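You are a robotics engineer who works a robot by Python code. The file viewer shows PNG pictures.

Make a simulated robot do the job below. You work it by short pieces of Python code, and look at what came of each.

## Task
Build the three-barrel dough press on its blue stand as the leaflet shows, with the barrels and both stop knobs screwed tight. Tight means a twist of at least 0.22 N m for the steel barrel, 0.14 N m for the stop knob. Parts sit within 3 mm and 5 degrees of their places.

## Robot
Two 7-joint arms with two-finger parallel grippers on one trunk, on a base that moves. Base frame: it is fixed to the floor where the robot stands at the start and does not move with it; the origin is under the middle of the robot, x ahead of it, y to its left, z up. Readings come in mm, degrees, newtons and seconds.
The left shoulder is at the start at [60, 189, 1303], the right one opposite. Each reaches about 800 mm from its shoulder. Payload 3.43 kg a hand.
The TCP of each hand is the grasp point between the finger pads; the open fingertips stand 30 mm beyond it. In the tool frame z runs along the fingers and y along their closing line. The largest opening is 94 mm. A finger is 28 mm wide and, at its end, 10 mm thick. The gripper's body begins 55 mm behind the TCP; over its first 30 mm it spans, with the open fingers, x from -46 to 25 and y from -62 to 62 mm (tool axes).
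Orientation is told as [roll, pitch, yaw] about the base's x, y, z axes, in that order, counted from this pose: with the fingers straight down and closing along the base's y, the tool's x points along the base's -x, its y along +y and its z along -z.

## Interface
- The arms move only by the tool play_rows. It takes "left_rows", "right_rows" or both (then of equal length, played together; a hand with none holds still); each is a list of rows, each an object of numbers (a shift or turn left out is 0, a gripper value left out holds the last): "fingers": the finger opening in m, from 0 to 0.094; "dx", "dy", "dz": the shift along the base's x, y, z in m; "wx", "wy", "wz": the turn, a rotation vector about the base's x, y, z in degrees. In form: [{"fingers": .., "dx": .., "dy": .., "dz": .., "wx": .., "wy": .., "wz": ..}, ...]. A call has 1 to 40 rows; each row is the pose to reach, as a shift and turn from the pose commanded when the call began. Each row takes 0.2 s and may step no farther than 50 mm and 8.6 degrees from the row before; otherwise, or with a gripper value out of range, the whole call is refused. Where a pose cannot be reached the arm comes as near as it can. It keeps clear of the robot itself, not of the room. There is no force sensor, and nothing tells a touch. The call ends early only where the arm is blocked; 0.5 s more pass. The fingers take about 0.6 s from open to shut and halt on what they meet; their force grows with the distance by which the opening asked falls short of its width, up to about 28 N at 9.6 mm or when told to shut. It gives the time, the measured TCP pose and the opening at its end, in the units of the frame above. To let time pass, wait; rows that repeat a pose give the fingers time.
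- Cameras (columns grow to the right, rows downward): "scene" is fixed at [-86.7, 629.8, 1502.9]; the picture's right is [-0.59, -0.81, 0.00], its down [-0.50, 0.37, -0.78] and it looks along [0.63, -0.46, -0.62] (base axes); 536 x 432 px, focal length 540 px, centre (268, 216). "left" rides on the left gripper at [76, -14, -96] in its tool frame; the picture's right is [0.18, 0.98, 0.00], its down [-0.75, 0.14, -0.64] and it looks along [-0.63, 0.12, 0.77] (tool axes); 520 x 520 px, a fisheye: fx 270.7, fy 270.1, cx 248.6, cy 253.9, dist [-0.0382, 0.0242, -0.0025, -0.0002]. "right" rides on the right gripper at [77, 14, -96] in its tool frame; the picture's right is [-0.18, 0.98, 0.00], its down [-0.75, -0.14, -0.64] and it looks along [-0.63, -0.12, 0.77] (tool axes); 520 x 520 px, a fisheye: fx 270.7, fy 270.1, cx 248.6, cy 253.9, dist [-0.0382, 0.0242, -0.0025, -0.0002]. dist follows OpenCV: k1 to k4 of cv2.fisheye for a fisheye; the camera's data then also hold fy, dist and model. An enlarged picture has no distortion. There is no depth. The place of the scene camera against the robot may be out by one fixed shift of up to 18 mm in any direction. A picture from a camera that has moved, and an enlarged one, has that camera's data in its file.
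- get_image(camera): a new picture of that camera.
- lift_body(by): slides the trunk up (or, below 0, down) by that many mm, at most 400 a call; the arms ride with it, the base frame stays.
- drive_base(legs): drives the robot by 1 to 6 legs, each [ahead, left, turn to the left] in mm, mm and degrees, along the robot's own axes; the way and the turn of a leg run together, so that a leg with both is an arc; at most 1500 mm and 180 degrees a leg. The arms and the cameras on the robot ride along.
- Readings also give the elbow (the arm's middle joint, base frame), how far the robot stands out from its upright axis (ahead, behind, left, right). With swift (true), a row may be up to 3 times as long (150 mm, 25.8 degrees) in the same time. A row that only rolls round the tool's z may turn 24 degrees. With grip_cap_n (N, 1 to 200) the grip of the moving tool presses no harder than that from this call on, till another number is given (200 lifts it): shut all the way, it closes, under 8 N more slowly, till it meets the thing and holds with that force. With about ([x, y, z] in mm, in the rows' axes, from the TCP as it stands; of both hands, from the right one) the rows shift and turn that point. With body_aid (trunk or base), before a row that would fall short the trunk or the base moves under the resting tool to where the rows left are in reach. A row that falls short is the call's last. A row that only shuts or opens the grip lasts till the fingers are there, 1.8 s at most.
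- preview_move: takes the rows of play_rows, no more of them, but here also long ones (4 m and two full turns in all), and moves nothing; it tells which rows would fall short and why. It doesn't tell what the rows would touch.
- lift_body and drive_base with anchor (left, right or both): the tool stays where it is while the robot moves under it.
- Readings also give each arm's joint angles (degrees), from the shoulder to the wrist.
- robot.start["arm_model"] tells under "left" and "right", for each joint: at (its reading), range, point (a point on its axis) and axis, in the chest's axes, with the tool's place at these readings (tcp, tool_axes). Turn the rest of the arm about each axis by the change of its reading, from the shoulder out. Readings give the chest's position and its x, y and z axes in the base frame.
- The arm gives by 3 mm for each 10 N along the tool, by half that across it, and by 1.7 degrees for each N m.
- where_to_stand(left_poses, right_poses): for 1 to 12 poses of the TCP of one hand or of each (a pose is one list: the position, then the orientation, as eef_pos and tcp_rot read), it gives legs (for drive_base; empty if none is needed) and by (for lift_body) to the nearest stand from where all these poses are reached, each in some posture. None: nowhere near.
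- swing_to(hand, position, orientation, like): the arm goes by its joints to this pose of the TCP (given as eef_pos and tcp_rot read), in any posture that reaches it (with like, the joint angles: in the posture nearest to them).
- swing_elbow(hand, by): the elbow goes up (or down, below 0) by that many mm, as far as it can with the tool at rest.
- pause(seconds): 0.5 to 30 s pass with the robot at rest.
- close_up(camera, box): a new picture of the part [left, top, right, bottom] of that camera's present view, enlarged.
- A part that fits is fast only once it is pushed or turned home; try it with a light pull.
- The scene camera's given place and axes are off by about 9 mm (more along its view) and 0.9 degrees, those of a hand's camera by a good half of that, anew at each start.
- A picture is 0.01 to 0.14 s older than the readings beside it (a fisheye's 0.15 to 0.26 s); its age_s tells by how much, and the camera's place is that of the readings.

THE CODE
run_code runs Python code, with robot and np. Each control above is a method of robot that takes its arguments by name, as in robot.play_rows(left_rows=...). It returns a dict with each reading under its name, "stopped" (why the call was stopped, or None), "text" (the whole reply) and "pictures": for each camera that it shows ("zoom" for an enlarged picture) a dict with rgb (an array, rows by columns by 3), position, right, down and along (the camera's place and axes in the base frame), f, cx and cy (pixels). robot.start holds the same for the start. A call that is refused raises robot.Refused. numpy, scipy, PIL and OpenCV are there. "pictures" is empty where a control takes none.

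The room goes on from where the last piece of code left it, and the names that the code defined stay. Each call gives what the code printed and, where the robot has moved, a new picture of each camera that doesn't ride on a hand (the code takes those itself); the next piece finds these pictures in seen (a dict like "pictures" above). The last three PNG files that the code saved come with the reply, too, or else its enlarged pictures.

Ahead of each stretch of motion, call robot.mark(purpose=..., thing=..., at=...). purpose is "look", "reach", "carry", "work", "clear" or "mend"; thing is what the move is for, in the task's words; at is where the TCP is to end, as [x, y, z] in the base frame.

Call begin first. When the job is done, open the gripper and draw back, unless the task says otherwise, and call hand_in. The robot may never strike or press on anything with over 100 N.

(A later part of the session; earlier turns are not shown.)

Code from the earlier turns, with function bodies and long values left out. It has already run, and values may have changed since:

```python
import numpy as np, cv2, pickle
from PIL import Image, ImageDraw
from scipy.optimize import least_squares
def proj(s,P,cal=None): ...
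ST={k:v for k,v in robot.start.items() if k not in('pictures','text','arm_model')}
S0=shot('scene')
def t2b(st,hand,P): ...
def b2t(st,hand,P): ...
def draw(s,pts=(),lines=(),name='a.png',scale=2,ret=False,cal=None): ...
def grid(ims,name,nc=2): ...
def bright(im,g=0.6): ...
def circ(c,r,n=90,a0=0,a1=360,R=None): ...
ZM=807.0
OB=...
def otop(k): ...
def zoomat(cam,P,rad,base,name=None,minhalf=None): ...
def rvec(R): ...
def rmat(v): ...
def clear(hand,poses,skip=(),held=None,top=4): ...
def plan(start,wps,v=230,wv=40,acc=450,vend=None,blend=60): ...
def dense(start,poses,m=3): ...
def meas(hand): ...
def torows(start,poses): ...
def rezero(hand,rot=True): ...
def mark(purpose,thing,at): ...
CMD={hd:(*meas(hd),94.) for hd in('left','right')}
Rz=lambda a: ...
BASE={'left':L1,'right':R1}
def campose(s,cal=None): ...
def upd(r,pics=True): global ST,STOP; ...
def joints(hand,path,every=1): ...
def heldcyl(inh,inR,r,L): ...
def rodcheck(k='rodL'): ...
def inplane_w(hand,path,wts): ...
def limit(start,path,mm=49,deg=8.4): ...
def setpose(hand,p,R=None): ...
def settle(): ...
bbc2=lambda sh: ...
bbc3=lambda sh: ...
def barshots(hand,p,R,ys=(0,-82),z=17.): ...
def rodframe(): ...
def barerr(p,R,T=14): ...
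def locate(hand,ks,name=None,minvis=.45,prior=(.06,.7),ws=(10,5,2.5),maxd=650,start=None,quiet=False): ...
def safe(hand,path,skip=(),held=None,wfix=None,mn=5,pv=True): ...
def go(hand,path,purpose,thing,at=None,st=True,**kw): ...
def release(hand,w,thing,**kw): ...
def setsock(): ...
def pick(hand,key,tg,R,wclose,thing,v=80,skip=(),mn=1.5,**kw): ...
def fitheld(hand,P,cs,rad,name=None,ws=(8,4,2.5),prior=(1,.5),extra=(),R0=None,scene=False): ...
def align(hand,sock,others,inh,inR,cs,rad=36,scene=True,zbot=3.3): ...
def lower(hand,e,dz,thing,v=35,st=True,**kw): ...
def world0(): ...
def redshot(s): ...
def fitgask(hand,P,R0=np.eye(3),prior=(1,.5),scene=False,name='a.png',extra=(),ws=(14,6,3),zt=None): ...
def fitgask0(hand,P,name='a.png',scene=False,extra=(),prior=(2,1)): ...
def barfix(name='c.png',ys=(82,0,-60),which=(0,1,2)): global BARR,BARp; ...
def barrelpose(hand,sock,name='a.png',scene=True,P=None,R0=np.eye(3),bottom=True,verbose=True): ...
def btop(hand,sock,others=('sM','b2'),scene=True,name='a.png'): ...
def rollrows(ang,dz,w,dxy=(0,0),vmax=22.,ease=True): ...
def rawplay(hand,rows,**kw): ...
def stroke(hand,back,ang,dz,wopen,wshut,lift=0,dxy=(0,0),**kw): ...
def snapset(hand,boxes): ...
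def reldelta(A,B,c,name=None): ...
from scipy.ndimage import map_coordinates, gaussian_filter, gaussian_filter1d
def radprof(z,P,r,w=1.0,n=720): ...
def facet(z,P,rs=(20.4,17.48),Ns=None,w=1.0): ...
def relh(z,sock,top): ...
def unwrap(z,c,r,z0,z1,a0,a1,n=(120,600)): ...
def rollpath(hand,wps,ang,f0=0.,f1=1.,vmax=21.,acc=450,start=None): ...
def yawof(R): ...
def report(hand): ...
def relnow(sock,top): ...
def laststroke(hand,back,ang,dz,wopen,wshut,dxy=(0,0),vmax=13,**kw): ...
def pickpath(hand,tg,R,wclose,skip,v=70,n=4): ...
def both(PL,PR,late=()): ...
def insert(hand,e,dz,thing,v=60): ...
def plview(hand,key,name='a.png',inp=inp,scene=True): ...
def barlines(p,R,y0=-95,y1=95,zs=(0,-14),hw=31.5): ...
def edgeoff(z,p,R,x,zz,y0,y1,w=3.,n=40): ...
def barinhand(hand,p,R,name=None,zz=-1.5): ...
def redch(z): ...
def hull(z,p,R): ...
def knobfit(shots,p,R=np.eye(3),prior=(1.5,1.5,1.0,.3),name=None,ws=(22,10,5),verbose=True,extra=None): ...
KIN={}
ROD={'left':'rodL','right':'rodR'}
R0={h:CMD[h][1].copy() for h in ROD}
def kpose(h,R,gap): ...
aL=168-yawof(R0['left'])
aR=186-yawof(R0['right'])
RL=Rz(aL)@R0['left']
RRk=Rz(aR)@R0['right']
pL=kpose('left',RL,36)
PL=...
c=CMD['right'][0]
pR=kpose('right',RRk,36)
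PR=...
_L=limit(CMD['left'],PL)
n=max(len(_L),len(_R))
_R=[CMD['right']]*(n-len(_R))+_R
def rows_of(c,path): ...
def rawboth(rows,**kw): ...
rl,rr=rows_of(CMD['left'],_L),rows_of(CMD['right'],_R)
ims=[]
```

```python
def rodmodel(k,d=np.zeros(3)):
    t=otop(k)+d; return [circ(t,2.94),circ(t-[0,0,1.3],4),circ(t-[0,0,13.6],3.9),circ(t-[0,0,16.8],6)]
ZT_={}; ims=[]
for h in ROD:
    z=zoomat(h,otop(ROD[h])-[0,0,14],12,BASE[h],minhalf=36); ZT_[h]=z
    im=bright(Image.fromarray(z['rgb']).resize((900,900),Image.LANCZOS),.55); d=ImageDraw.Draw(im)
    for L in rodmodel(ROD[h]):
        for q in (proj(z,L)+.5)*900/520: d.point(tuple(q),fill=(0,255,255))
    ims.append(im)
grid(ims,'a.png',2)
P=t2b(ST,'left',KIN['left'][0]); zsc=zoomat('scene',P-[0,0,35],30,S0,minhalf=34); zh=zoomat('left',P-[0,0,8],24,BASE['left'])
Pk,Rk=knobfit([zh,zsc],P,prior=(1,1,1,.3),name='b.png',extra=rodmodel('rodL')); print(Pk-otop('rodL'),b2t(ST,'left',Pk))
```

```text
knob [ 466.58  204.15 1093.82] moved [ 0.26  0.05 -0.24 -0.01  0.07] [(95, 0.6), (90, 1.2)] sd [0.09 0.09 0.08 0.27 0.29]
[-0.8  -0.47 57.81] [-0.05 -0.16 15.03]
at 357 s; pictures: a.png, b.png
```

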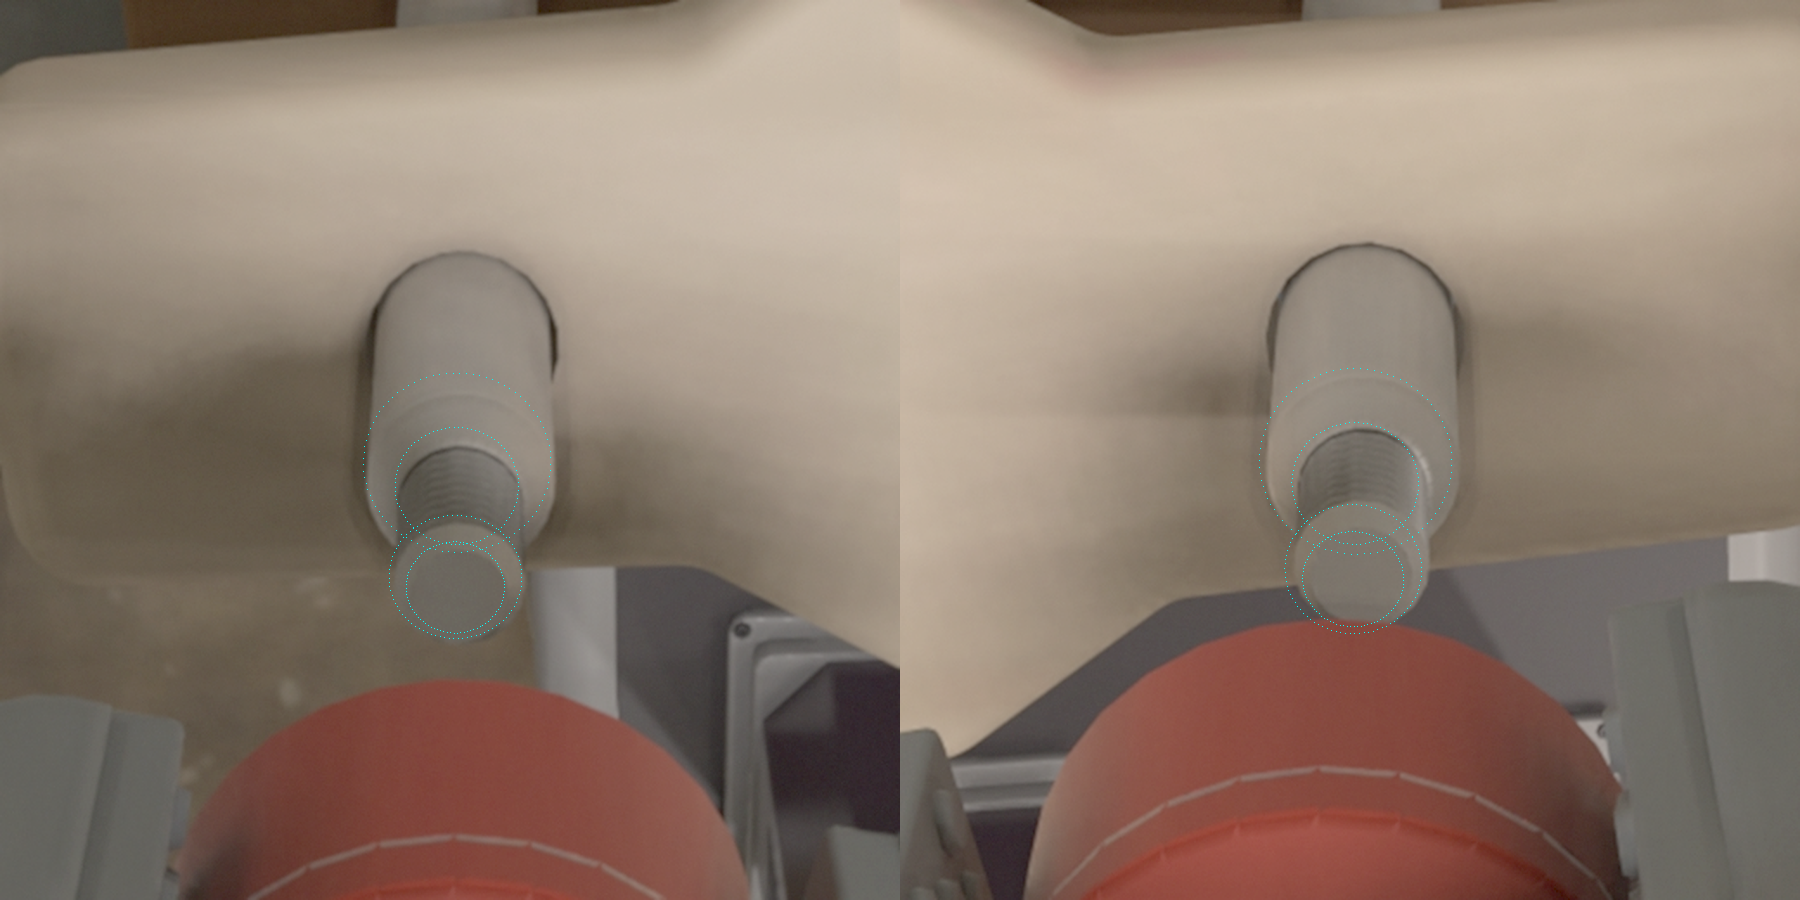

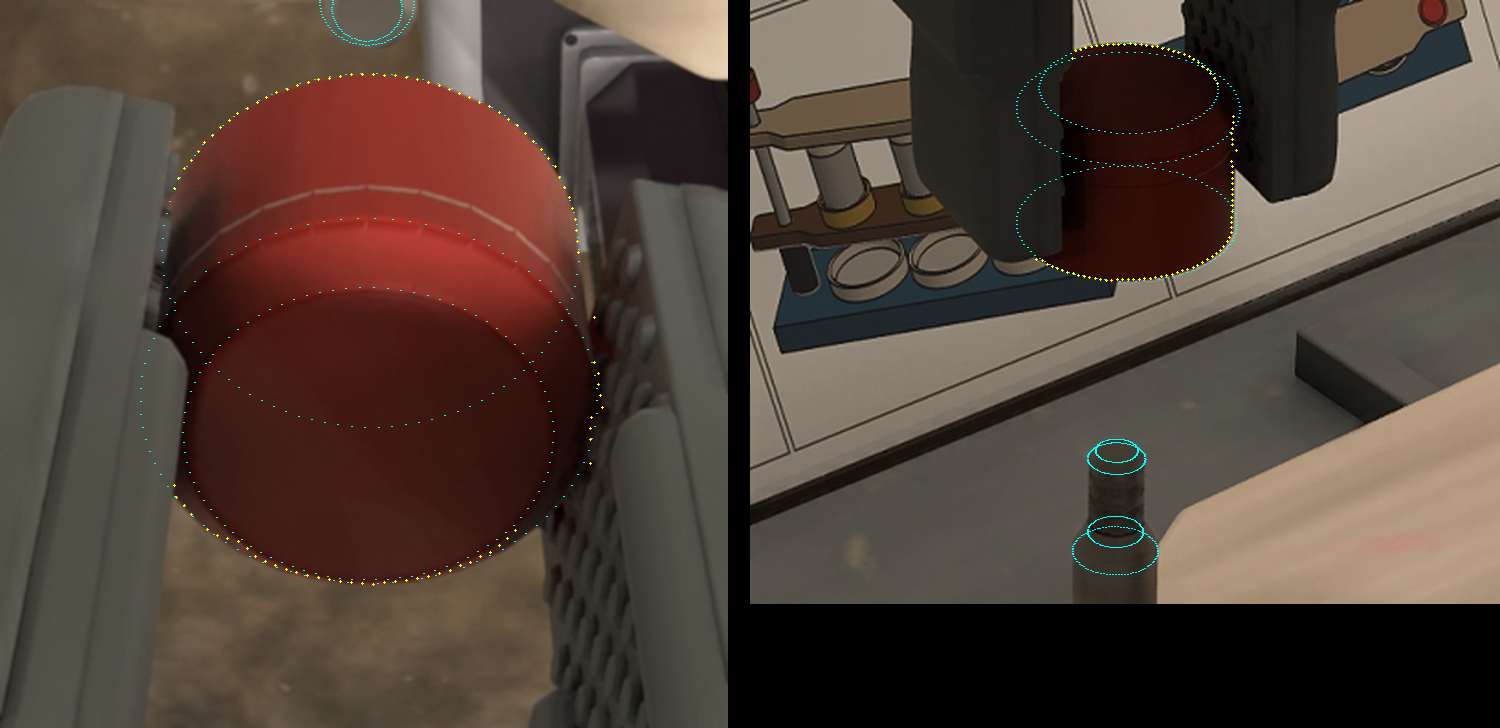

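```python
def arcfit(z,P,r,w=.9,half=75,sign=0,fitr=False,back=False):
    P=P.copy(); o=campose(z)[1]; a0=np.arctan2(*(o-P)[[1,0]])+(np.pi if back else 0); g=gaussian_filter(z['rgb'].astype(float).mean(2),1.); P0=P.copy()
    for ww in (w,w*.6,w*.4):
        th=a0+np.radians(np.linspace(-half,half,61)); rr=np.linspace(r-ww,r+ww,61)
        X=P+np.stack([np.outer(np.cos(th),rr),np.outer(np.sin(th),rr),np.zeros((61,61))],-1); uv=proj(z,X.reshape(-1,3))
        I=map_coordinates(g,[uv[:,1],uv[:,0]],order=1).reshape(61,61); G=gaussian_filter1d(gaussian_filter1d(I,2,axis=1,order=1),1,axis=0); G=abs(G) if sign==0 else G*sign
        W=np.clip(G-.6*G.max(1,keepdims=True),0,None); d=(W*rr).sum(1)/np.maximum(W.sum(1),1e-9)-r
        s=least_squares(lambda a:a[0]*np.cos(th)+a[1]*np.sin(th)+(a[2] if fitr else 0)-d,[0,0,0],loss='cauchy',f_scale=.08); P[:2]+=s.x[:2]; r+=s.x[2]
    return (P-P0)[:2].round(2),round(r,2),round(float(np.median(abs(s.fun))),3)
for h in ROD:
    z=ZT_[h]; t=otop(ROD[h]); sh=np.array([-.4,-.25,0]) if h=='left' else np.array([-.1,-.5,0])
    print(h,'tip flat',arcfit(z,t+sh,2.94,.6,half=180,fitr=True),'chamfer',arcfit(z,t+sh-[0,0,1.3],4,.6,half=100),'base',arcfit(z,t+sh-[0,0,12.1],3.9,.8,half=70,sign=1),'shoulder',arcfit(z,t+sh-[0,0,15.3],6,.7,half=70),'hole',arcfit(z,t+sh-[0,0,38.1],6.64,1.2,half=85,sign=1),'sh',sh)
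z=zoomat('scene',otop('rodL')-[0,0,18],12,S0,minhalf=20); t=otop('rodL')
print('scene tip',arcfit(z,t,2.94,.8,half=180),'base',arcfit(z,t-[0,0,12.1],3.9,1.5,half=70,sign=1),'shoulder',arcfit(z,t-[0,0,15.3],6,1.5,half=60),'hole',arcfit(z,t-[0,0,38.1],6.64,1.5,half=85,sign=1))
def rodmodel(k,d=np.zeros(3)):
    t=otop(k)+d; return [circ(t,2.94),circ(t-[0,0,1.3],4),circ(t-[0,0,12.1],3.9),circ(t-[0,0,15.3],6),circ(t-[0,0,38.1],6.64)]
grid([bright(draw(z,lines=rodmodel('rodL'),ret=True,scale=1.8),.7)],'a.png',1)
P=t2b(ST,'right',KIN['right'][0]); Pk2,_=knobfit([zoomat('right',P-[0,0,8],24,BASE['right'])],P,prior=(1,1,.6,.3),name='b.png'); print(Pk2-otop('rodR'),b2t(ST,'right',Pk2))
```

```text
left tip flat (array([-0.15,  0.06]), np.float64(2.95), 0.017) chamfer (array([-0.18,  0.04]), np.float64(4.0), 0.013) base (array([-0.1 ,  0.05]), np.float64(3.9), 0.027) shoulder (array([-0.35,  0.03]), np.float64(6.0), 0.018) hole (array([-0.8 ,  0.09]), np.float64(6.64), 0.014) sh [-0.4  -0.25  0.  ]
right tip flat (array([0.31, 0.  ]), np.float64(2.95), 0.021) chamfer (array([ 0.26, -0.  ]), np.float64(4.0), 0.026) base (array([0.35, 0.04]), np.float64(3.9), 0.014) shoulder (array([0.1 , 0.03]), np.float64(6.0), 0.016) hole (array([-0.21,  0.07]), np.float64(6.64), 0.015) sh [-0.1 -0.5  0. ]
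scene tip (array([ 0.08, -0.02]), np.float64(2.94), 0.027) base (array([ 0.06, -0.03]), np.float64(3.9), 0.019) shoulder (array([ 0.09, -0.5 ]), np.float64(6.0), 0.113) hole (array([-0.98,  0.25]), np.float64(6.64), 0.028)
knob [ 474.21  -86.95 1094.25] moved [ 0.24  0.03  1.01 -0.02  0.02] [(94, 0.65)] sd [0.16 0.1  0.23 0.28 0.3 ]
[ 0.45  0.43 58.24] [-0.96 -0.01 13.09]
at 357 s; pictures: a.png, b.png
```

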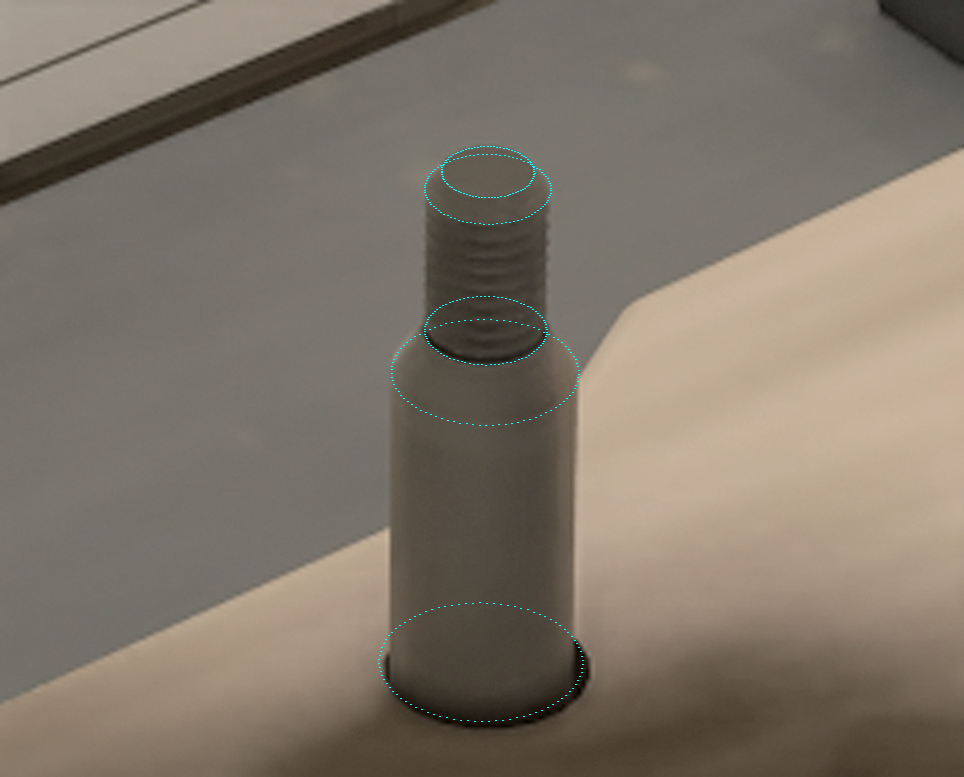

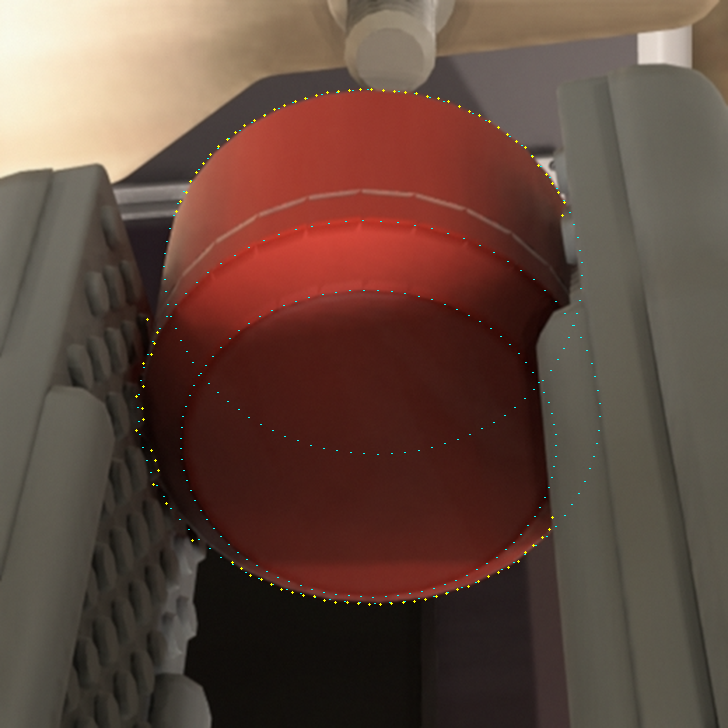

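```python
KIN['left']=(np.array([-.1,-.12,15.0]),KIN['left'][1]); KIN['right']=(np.array([-1.0,0,13.3]),KIN['right'][1])
HOLE={'left':np.array([-.65,.03]),'right':np.array([-.52,.07])}
def down(h,dxy,dz,v=55):
    c=CMD[h][0]; return plan(CMD[h],[dict(p=c+[*dxy,-dz*.45],b=min(4,dz/4),v=v),dict(p=c+[*dxy,-dz],v=v*.7)],acc=170)
def kcheck(h,name=None,scene=False,R=np.eye(3),zp=.5,P=None):
    t=otop(ROD[h]); hp_=t+[*HOLE[h],-38.1]; z=zoomat(h,hp_+[0,0,8],14,BASE[h],minhalf=40)
    d,_,res=arcfit(z,hp_,6.64,2.0,half=85,sign=1); d2,_,res=arcfit(z,hp_+[*d,0],6.64,.8,half=85,sign=1); d=d+d2
    if P is None: P=t2b(ST,h,KIN[h][0])
    zh=zoomat(h,P-[0,0,8],24,BASE[h]); Pk,Rk=knobfit([zh],P,R,prior=(1,1,zp,.3),verbose=False); e=Pk-t-[*d,0]
    print(h,'rod seen at',d,res,'knob top - tip',e.round(2),'bottom over tip %.2f'%(e[2]-20.8),'in hand',b2t(ST,h,Pk).round(2),'hand-aim',(meas(h)[0]-CMD[h][0]).round(2),rvec(meas(h)[1]@CMD[h][1].T).round(2))
    z3=zoomat(h,P-[0,0,24],30,BASE[h]); KC=lambda P:[circ(P,11.9),circ(P-[0,0,3],14.9),circ(P-[0,0,20.8],14.9)]
    ims=[bright(draw(z3,lines=[circ(hp_+[*d,0],6.64)]+KC(Pk),ret=True,scale=1.2),.7)]
    if scene:
        zs=zoomat('scene',t+[0,0,2],20,S0,minhalf=24); Ps,_=knobfit([zs],t+e,R,prior=(.4,.4,1.5,.3),verbose=False,ws=(14,8,4)); print('   scene: knob top - tip',(Ps-t).round(2),'across view %.2f'%((Ps-t)[:2]@[.61,.79]),'bottom over tip %.2f'%(Ps[2]-t[2]-20.8))
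        ims.append(bright(draw(zs,lines=rodmodel(ROD[h])[:4]+KC(Ps),ret=True,scale=1.2),.7))
    return e,ims
mark('carry','stop knob',kpose('left',RL,-5))
both(down('left',[.5,.45],34),down('right',[-.15,-.9],34.3))
eL,a=kcheck('left',scene=True); eR,b=kcheck('right'); grid(a+b,'a.png',3)
```

```text
6 rows, hands apart 292
left t 359.4 w 28.8 err [1.04 0.48 1.57] [ 0.02  0.09 -0.41] j [2.9, -2.8, 37.5, 115.5, -1.0, 32.4, 165.5]
right t 359.4 w 28.7 err [-0.45  1.97 -0.37] [-0.04  0.42  0.01] j [-20.5, 0.8, 35.1, 114.3, 0.0, 29.7, -165.4]
left rod seen at [1.17 0.62] 0.094 knob top - tip [ 0.4   0.35 23.87] bottom over tip 3.07 in hand [-0.23 -0.09 15.29] hand-aim [1.04 0.48 1.57] [ 0.02  0.09 -0.41]
   scene: knob top - tip [ 0.84  0.89 24.15] across view 1.21 bottom over tip 3.35
right rod seen at [0.13 0.3 ] 0.018 knob top - tip [-0.59  0.67 23.38] bottom over tip 2.58 in hand [-0.96  0.12 12.87] hand-aim [-0.45  1.97 -0.37] [-0.04  0.42  0.01]
at 359 s; pictures: scene, a.png
```

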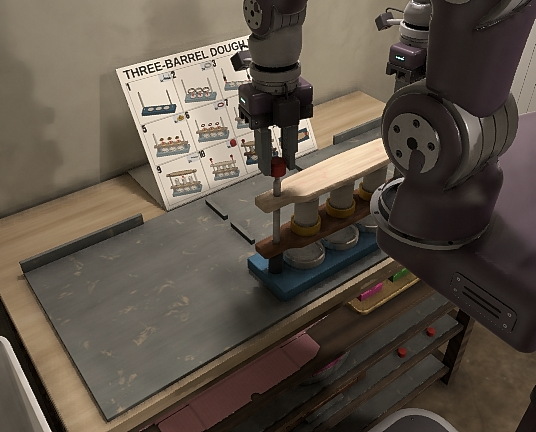

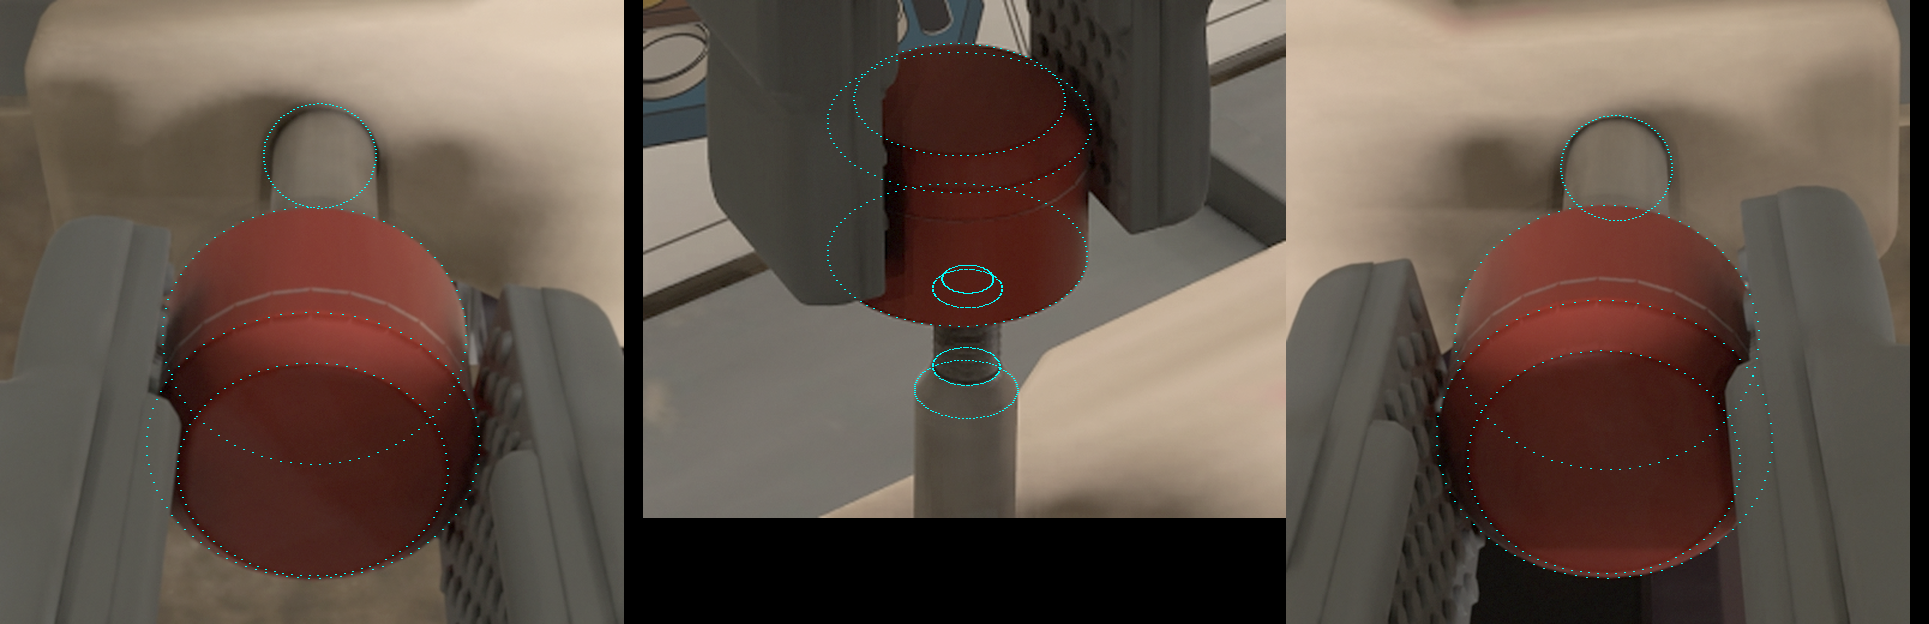

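```python
def down2(h,dxy,dz):
    c=CMD[h][0]; return plan(CMD[h],[dict(p=c+[*dxy,-1.5],b=.7,v=10),dict(p=c+[*dxy,-dz],v=12)],acc=100)
mark('carry','stop knob',kpose('left',RL,-4.5))
both(down2('left',[-.7,-.75],7.7),down2('right',[.5,-.6],7.2))
eL,a=kcheck('left',scene=True); eR,b=kcheck('right'); grid(a+b,'a.png',3)
```

```text
4 rows, hands apart 293
left t 361.1 w 28.8 err [-0.56  0.64  0.51] [-0.04  0.09 -0.41] j [2.9, -2.2, 38.5, 115.5, -1.0, 30.6, 165.5]
right t 361.1 w 28.7 err [ 0.08  1.26 -0.24] [ 0.06  0.38 -0.  ] j [-20.4, 1.7, 35.9, 114.0, 0.0, 28.3, -165.6]
left rod seen at [0.7  0.43] 0.051 knob top - tip [-1.4  -0.07 15.07] bottom over tip -5.73 in hand [-0.2  -0.09 15.33] hand-aim [-0.56  0.64  0.51] [-0.04  0.09 -0.41]
   scene: knob top - tip [-0.71  0.67 16.37] across view 0.10 bottom over tip -4.43
right rod seen at [0.43 0.06] 0.024 knob top - tip [ 0.18 -0.37 16.28] bottom over tip -4.52 in hand [-0.94  0.11 12.89] hand-aim [ 0.08  1.26 -0.24] [ 0.06  0.38 -0.  ]
at 361 s; pictures: scene, a.png
```

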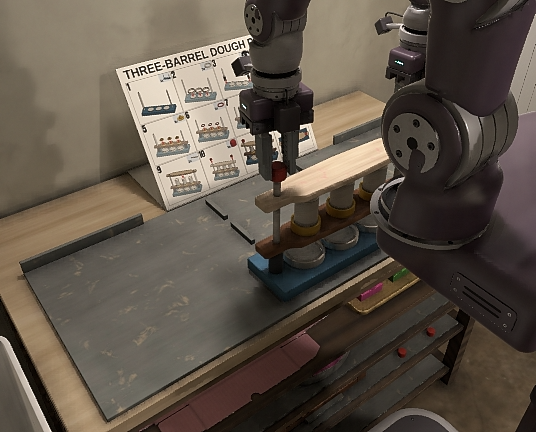

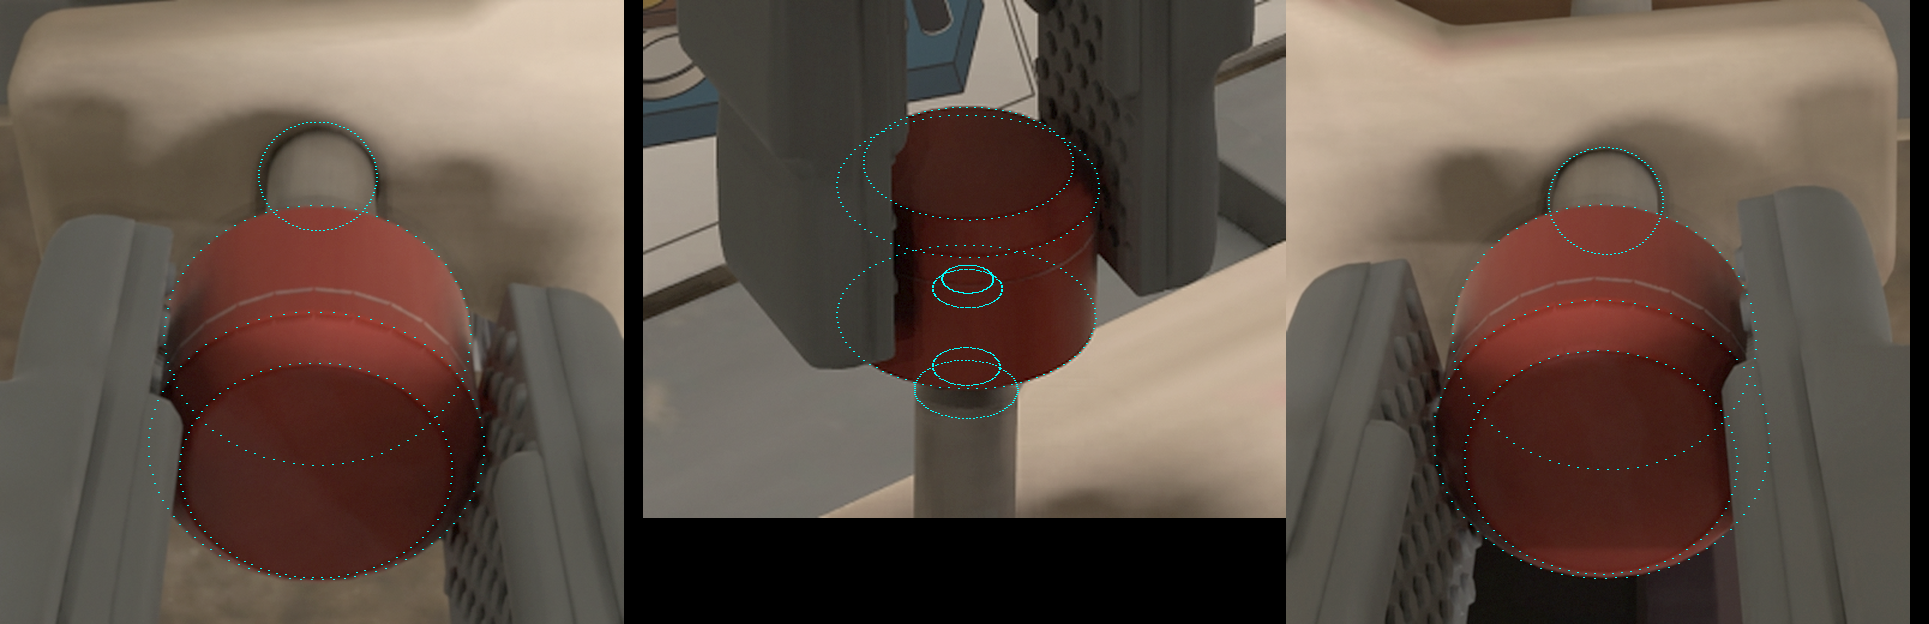

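```python
BXK=[(150,60,240,150,998),(260,60,350,150,998),(60,110,150,200,998),(360,110,450,200,998),(150,0,240,90,ZM),(270,0,360,90,ZM),(30,230,120,320,0),(400,230,490,320,0)]
mark('carry','stop knob',kpose('left',RL,-8))
both(down2('left',[.2,0],4.2),down2('right',[0,.1],4.5))
eL,a=kcheck('left',scene=True); eR,b=kcheck('right'); grid(a+b,'a.png',3)
grid([Image.fromarray(robot.get_image(camera=h)['pictures'][h]['rgb']).resize((780,780)) for h in ROD],'b.png',2)
```

```text
3 rows, hands apart 293
left t 362.3 w 28.8 err [0.37 0.46 3.48] [-0.02  0.05 -0.43] j [2.8, -1.9, 38.7, 115.4, -1.1, 30.3, 165.7]
right t 362.3 w 28.7 err [0.15 0.81 4.  ] [-0.04  0.3   0.02] j [-20.4, 1.9, 36.0, 113.8, -0.1, 28.1, -165.5]
left rod seen at [ 1.42 -0.02] 0.061 knob top - tip [-0.84  0.19 13.72] bottom over tip -7.08 in hand [-0.06 -0.1  15.45] hand-aim [0.37 0.46 3.48] [-0.02  0.05 -0.43]
   scene: knob top - tip [-0.53  0.48 14.62] across view 0.06 bottom over tip -6.18
right rod seen at [ 0.12 -0.61] 0.049 knob top - tip [ 0.69 -0.11 15.91] bottom over tip -4.89 in hand [-0.83  0.16 12.99] hand-aim [0.15 0.81 4.  ] [-0.04  0.3   0.02]
at 362 s; pictures: scene, a.png, b.png
```

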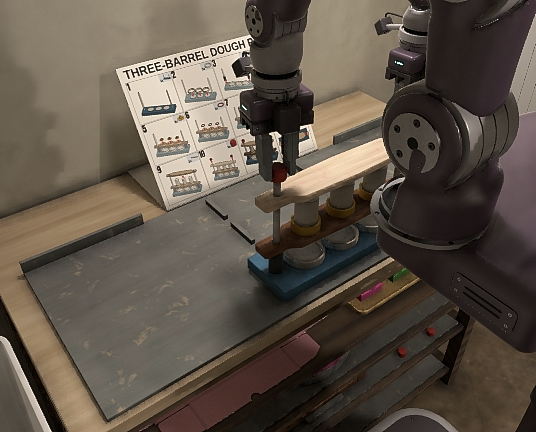

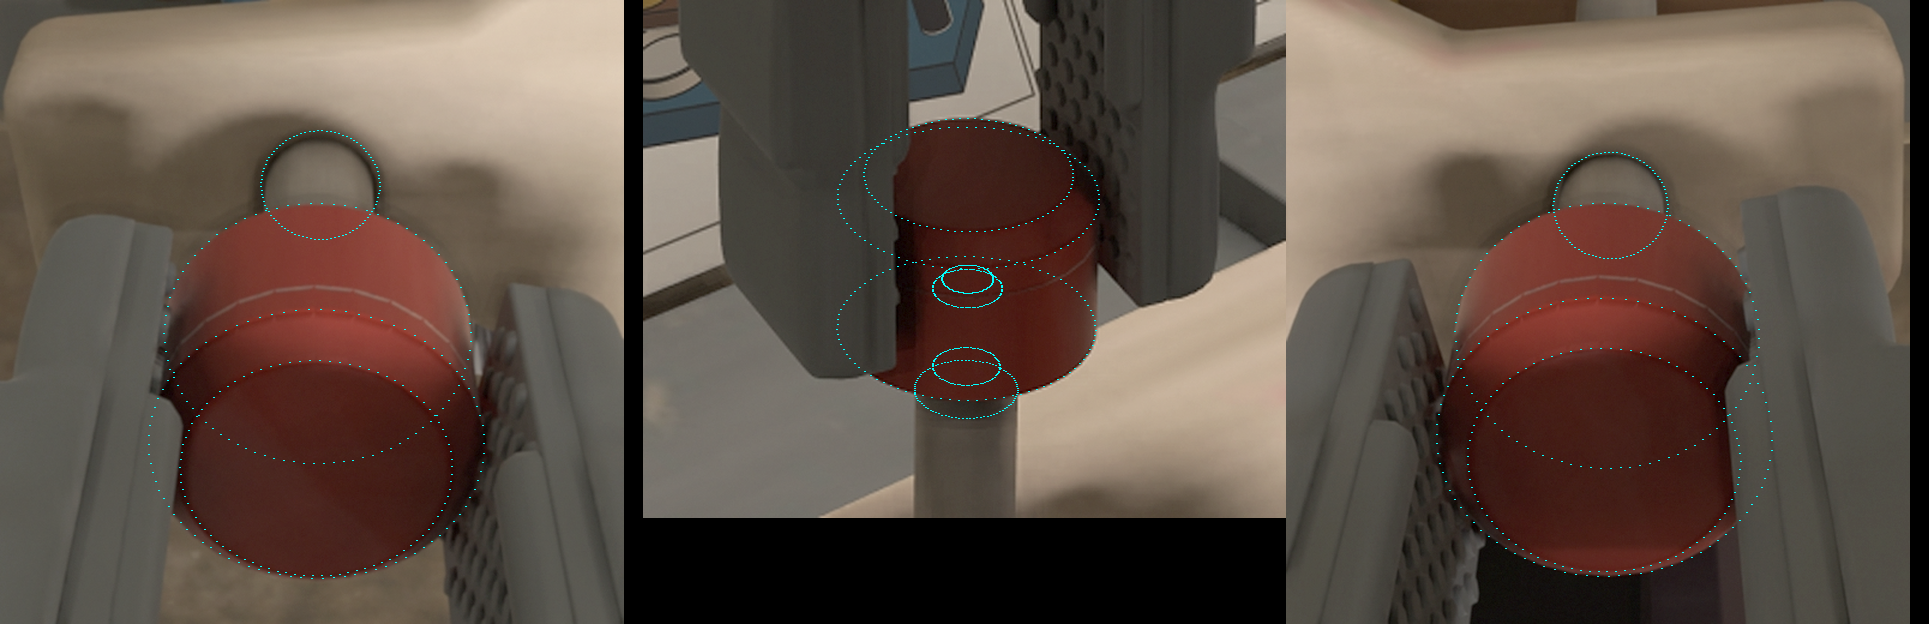

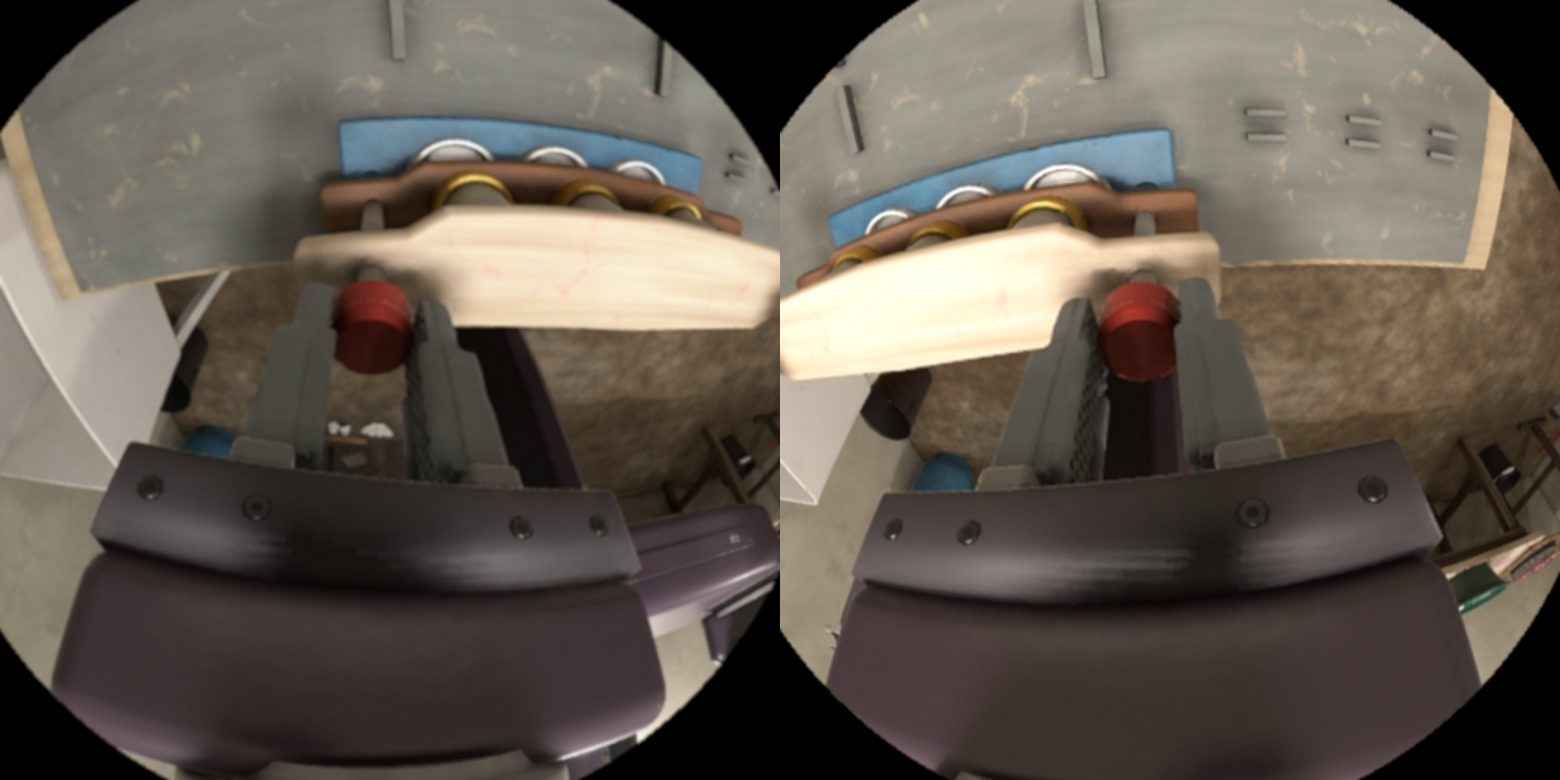

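```python
def kdepth(top0,name=None):
    t=otop('rodL'); zs=zoomat('scene',t+[0,0,2],20,S0,minhalf=24); Ps,_=knobfit([zs],t+[.08,0,top0],prior=(.05,.05,3,.02),verbose=False,ws=(16,8,4))
    print('scene: left knob covers %.2f of the tip'%(20.8-(Ps-t)[2])); return 20.8-(Ps-t)[2],zs,Ps
d0,_,_=kdepth(14.2)
def spinrows(h,ang,dz,w,ctr,vmax=22.):
    c=CMD[h]; d=-(c[1]@ctr); d[2]=0; out=[]
    for q in rollrows(ang,dz,w,vmax=vmax):
        s=Rz(q['wz'])@d-d; out.append(dict(q,dx=float(s[0]/1000),dy=float(s[1]/1000)))
    return out
rows={'left':spinrows('left',-331,-.1,18,np.array([-.1,-.1,15.4])),'right':spinrows('right',-331,.9,18,np.array([-.9,.1,13.]))}
t=robot.preview_move(left_rows=rows['left'],right_rows=rows['right'])['text']; print(t); assert 'every row' in t
mark('work','stop knob',CMD['left'][0])
rawboth(rows,swift=True); settle(); report('left'); report('right')
d1,_,_=kdepth(12.8)
eL,a=kcheck('left',scene=True); eR,b=kcheck('right'); grid(a+b,'a.png',3)
```

```text
scene: left knob covers 6.67 of the tip
every row is in reach
left t 366.6 w 28.8 err [-0.09  0.35  2.66] [0.19 0.12 0.07] j [3.5, -1.1, 37.9, 115.8, 1.0, 29.9, -167.5]
right t 366.6 w 28.7 err [0.67 1.87 1.88] [-0.06  0.18  0.24] j [-20.3, 2.6, 35.0, 114.6, 0.3, 27.4, 165.0]
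scene: left knob covers 7.75 of the tip
left rod seen at [0.78 0.13] 0.106 knob top - tip [-0.25  0.29 13.73] bottom over tip -7.07 in hand [ 0.4  -0.26 14.5 ] hand-aim [-0.09  0.35  2.66] [0.19 0.12 0.07]
   scene: knob top - tip [-0.34  0.22 13.41] across view -0.04 bottom over tip -7.39
right rod seen at [0.84 0.58] 0.056 knob top - tip [ 0.26 -0.32 14.  ] bottom over tip -6.80 in hand [-1.11  0.1  13.68] hand-aim [0.67 1.87 1.88] [-0.06  0.18  0.24]
at 367 s; pictures: scene, a.png
```

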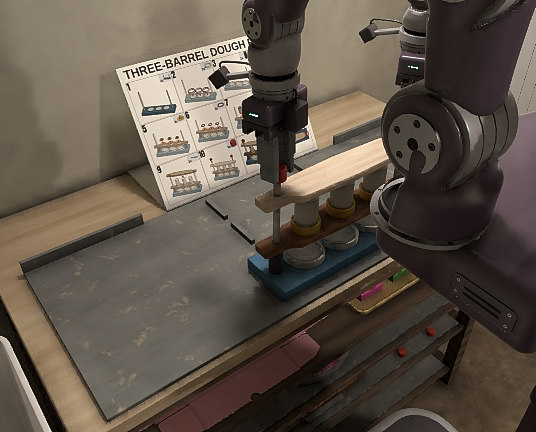

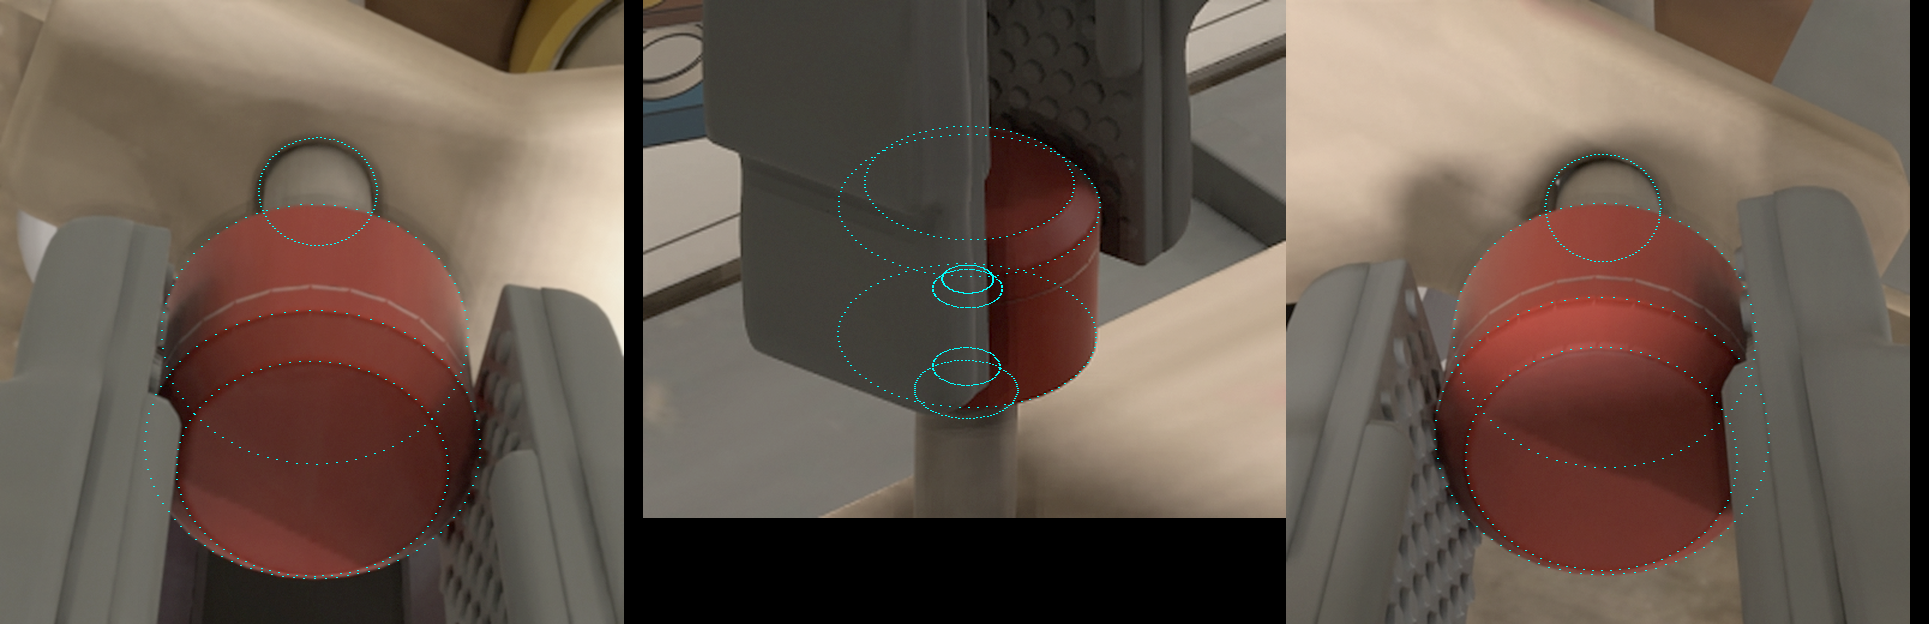

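```python
def kstroke(h,back,ang,dz,ctr=None,lift=0.,wopen=39,wshut=18,vmax=22.):
    c=CMD[h]; zt=c[1][:,2]; u=np.degrees(np.cross(zt,[0,0,-1.])); d=np.zeros(3) if ctr is None else (c[1]@ctr)*[1,1,0]
    P=[(c[0],c[1],wopen)]
    for q in rollrows(back,0,wopen):
        f=min(1,q['wz']/back*2); P.append((c[0]+d*f+[0,0,lift*f],Rz(q['wz'])@rmat(u*f)@c[1],wopen))
    L=P[-1]; P.append((L[0],L[1],wshut))
    for q in rollrows(-ang,dz,wshut,vmax=vmax): P.append((L[0]+[0,0,q['dz']*1000],Rz(q['wz'])@L[1],wshut))
    return rows_of(c,P)
rows={'left':kstroke('left',333,333,-1.15,np.array([0,-.1,15.]),lift=1.0),'right':kstroke('right',332,333,-1.15,np.array([-1.,.1,13.4]),lift=1.0)}
print(len(rows['left']),len(rows['right']),[(round(q['wx']),round(q['wy']),round(q['wz'])) for q in rows['left']])
t=robot.preview_move(left_rows=rows['left'][:20],right_rows=rows['right'][:20])['text']; print(t)
```

```text
36 36 [(0, 0, 0), (0, 0, 7), (0, 0, 27), (1, -1, 48), (1, -1, 70), (1, -1, 91), (2, 0, 113), (3, 0, 134), (3, 0, 156), (4, 1, 177), (4, 2, 199), (4, 3, 220), (4, 5, 242), (4, 7, 263), (3, 10, 284), (2, 15, 306), (-2, 25, 325), (-4, 32, 331), (-4, 32, 331), (-2, 25, 325), (2, 15, 306), (3, 10, 284), (4, 7, 263), (4, 5, 242), (4, 3, 220), (4, 2, 199), (4, 1, 177), (4, 1, 156), (3, 0, 134), (3, -1, 113), (3, -1, 91), (2, -2, 70), (2, -2, 48), (1, -2, 27), (1, -2, 7), (1, -2, 0)]
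every row is in reach
at 367 s; pictures: scene
```

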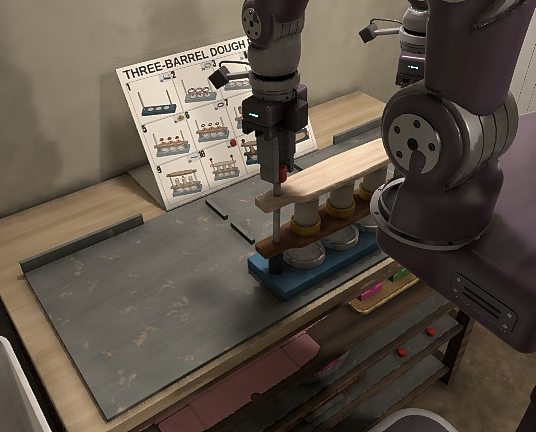

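```python
mark('work','stop knob',CMD['left'][0])
rawboth(rows,swift=True); settle(); report('left'); report('right')
KIN={'left':(np.array([0,0,13.5]),None),'right':(np.array([0,0,12.7]),None)}
d2,_,_=kdepth(11.9)
eL,a=kcheck('left',scene=True,zp=2); eR,b=kcheck('right',zp=2); grid(a+b,'a.png',3)
```

```text
left t 374.9 w 29.0 err [-0.87  0.7   0.75] [ 0.08 -0.07 -0.36] j [3.2, -0.3, 34.8, 120.3, 0.0, 25.0, -166.6]
right t 374.9 w 29.1 err [-0.72  1.66  0.76] [ 0.23  0.39 -0.36] j [-20.3, 3.4, 34.1, 115.1, 0.5, 27.6, 166.2]
scene: left knob covers 8.91 of the tip
left rod seen at [0.75 0.77] 0.066 knob top - tip [-0.33  0.23 12.26] bottom over tip -8.54 in hand [ 1.1  -0.23 13.92] hand-aim [-0.87  0.7   0.75] [ 0.08 -0.07 -0.36]
   scene: knob top - tip [-0.35  0.21 12.25] across view -0.05 bottom over tip -8.55
right rod seen at [0.22 1.11] 0.104 knob top - tip [ 0.17 -0.48 12.42] bottom over tip -8.38 in hand [ 0.78 -0.01 14.  ] hand-aim [-0.72  1.66  0.76] [ 0.23  0.39 -0.36]
at 375 s; pictures: scene, a.png
```

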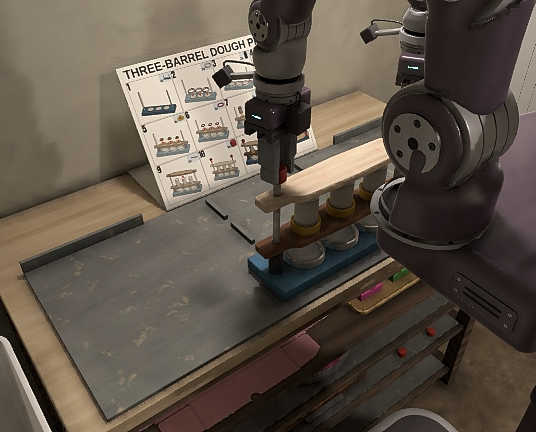

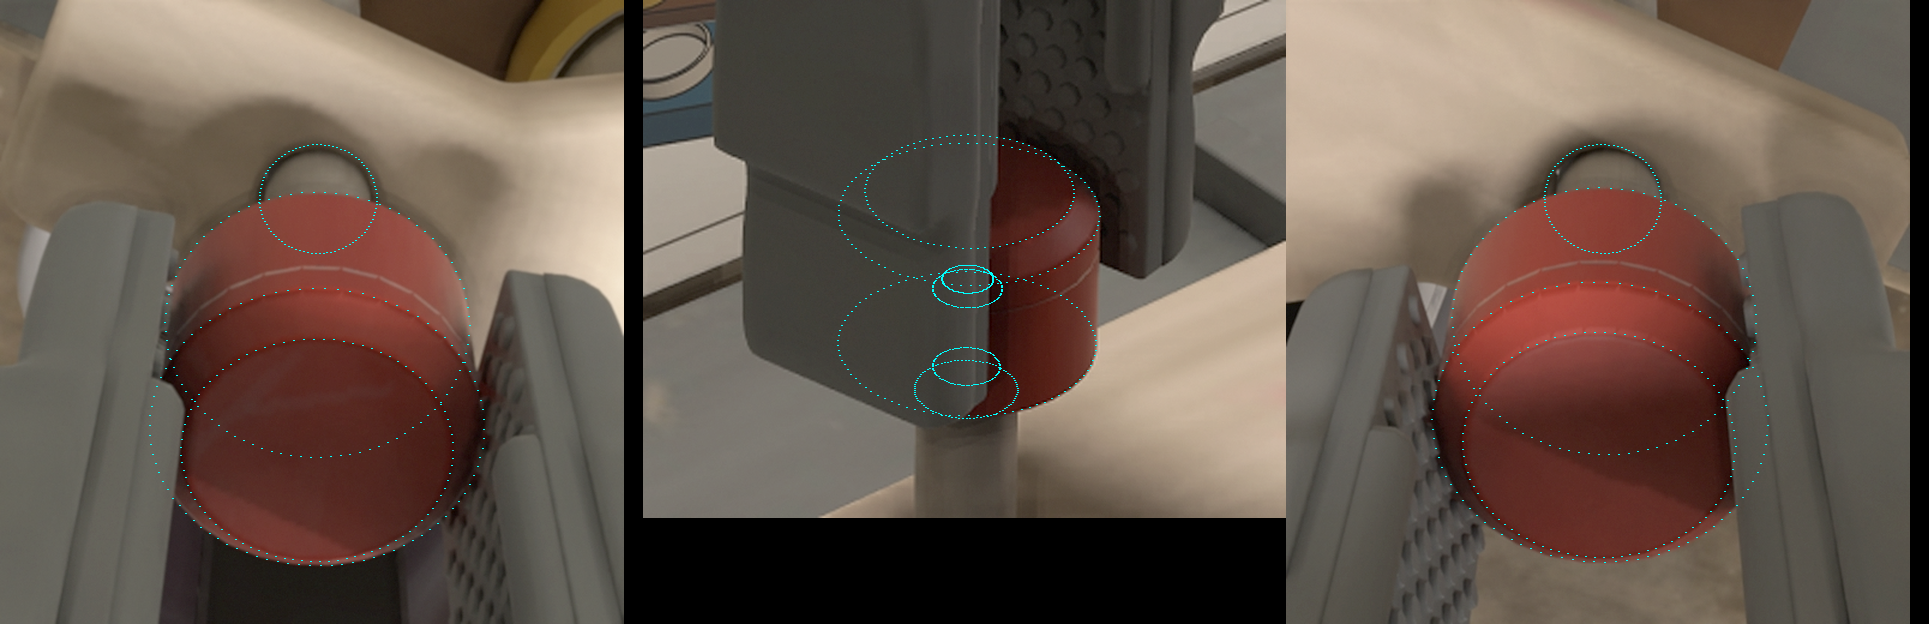

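```python
barfix(None,which=(0,1))
def kstroke2(h,back,ang,dz,dxy=(0,0),wopen=39,wshut=18,vmax=22.):
    rows=[dict(fingers=wopen/1000)]+rollrows(back,0,wopen,dxy); L=rows[-1]; rows.append(dict(L,fingers=wshut/1000))
    for q in rollrows(-ang,dz,wshut,vmax=vmax): rows.append(dict(q,wz=q['wz']+L['wz'],dz=q['dz']+L['dz'],dx=L['dx'],dy=L['dy']))
    return rows
mark('work','stop knob',CMD['left'][0])
rawboth({'left':kstroke2('left',334,335,-1.15,(.8,0)),'right':kstroke2('right',333,335,-1.15,(.7,-.1))}); settle(); report('left'); report('right')
d3,_,_=kdepth(10.7); barfix(None,which=(0,1))
eL,a=kcheck('left',scene=True,zp=2); eR,b=kcheck('right',zp=2); grid(a+b,'a.png',3)
```

```text
bar [470.68  58.17 900.95] moved [-0.06 -0.03  0.  ] rot [-0.04  0.02 -0.24]
left t 383.8 w 28.7 err [-1.27  0.98  0.68] [ 0.12  0.25 -0.26] j [2.9, 0.6, 33.2, 120.9, -0.5, 25.6, -166.8]
right t 383.8 w 28.9 err [-0.27  2.62  0.39] [ 0.06  0.27 -0.27] j [-20.2, 3.7, 33.2, 115.5, 0.4, 27.9, 168.1]
scene: left knob covers 10.06 of the tip
bar [470.69  58.17 900.95] moved [ 0.01 -0.01  0.  ] rot [-0.04  0.02 -0.24]
left rod seen at [0.54 0.92] 0.056 knob top - tip [-0.12  0.27 11.6 ] bottom over tip -9.20 in hand [ 0.75 -0.24 13.35] hand-aim [-1.27  0.98  0.68] [ 0.12  0.25 -0.26]
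   scene: knob top - tip [-0.26  0.15 11.03] across view -0.04 bottom over tip -9.77
right rod seen at [0.35 0.61] 0.041 knob top - tip [ 0.13  0.05 11.07] bottom over tip -9.73 in hand [-0.57  0.06 13.82] hand-aim [-0.27  2.62  0.39] [ 0.06  0.27 -0.27]
at 384 s; pictures: scene, a.png
```

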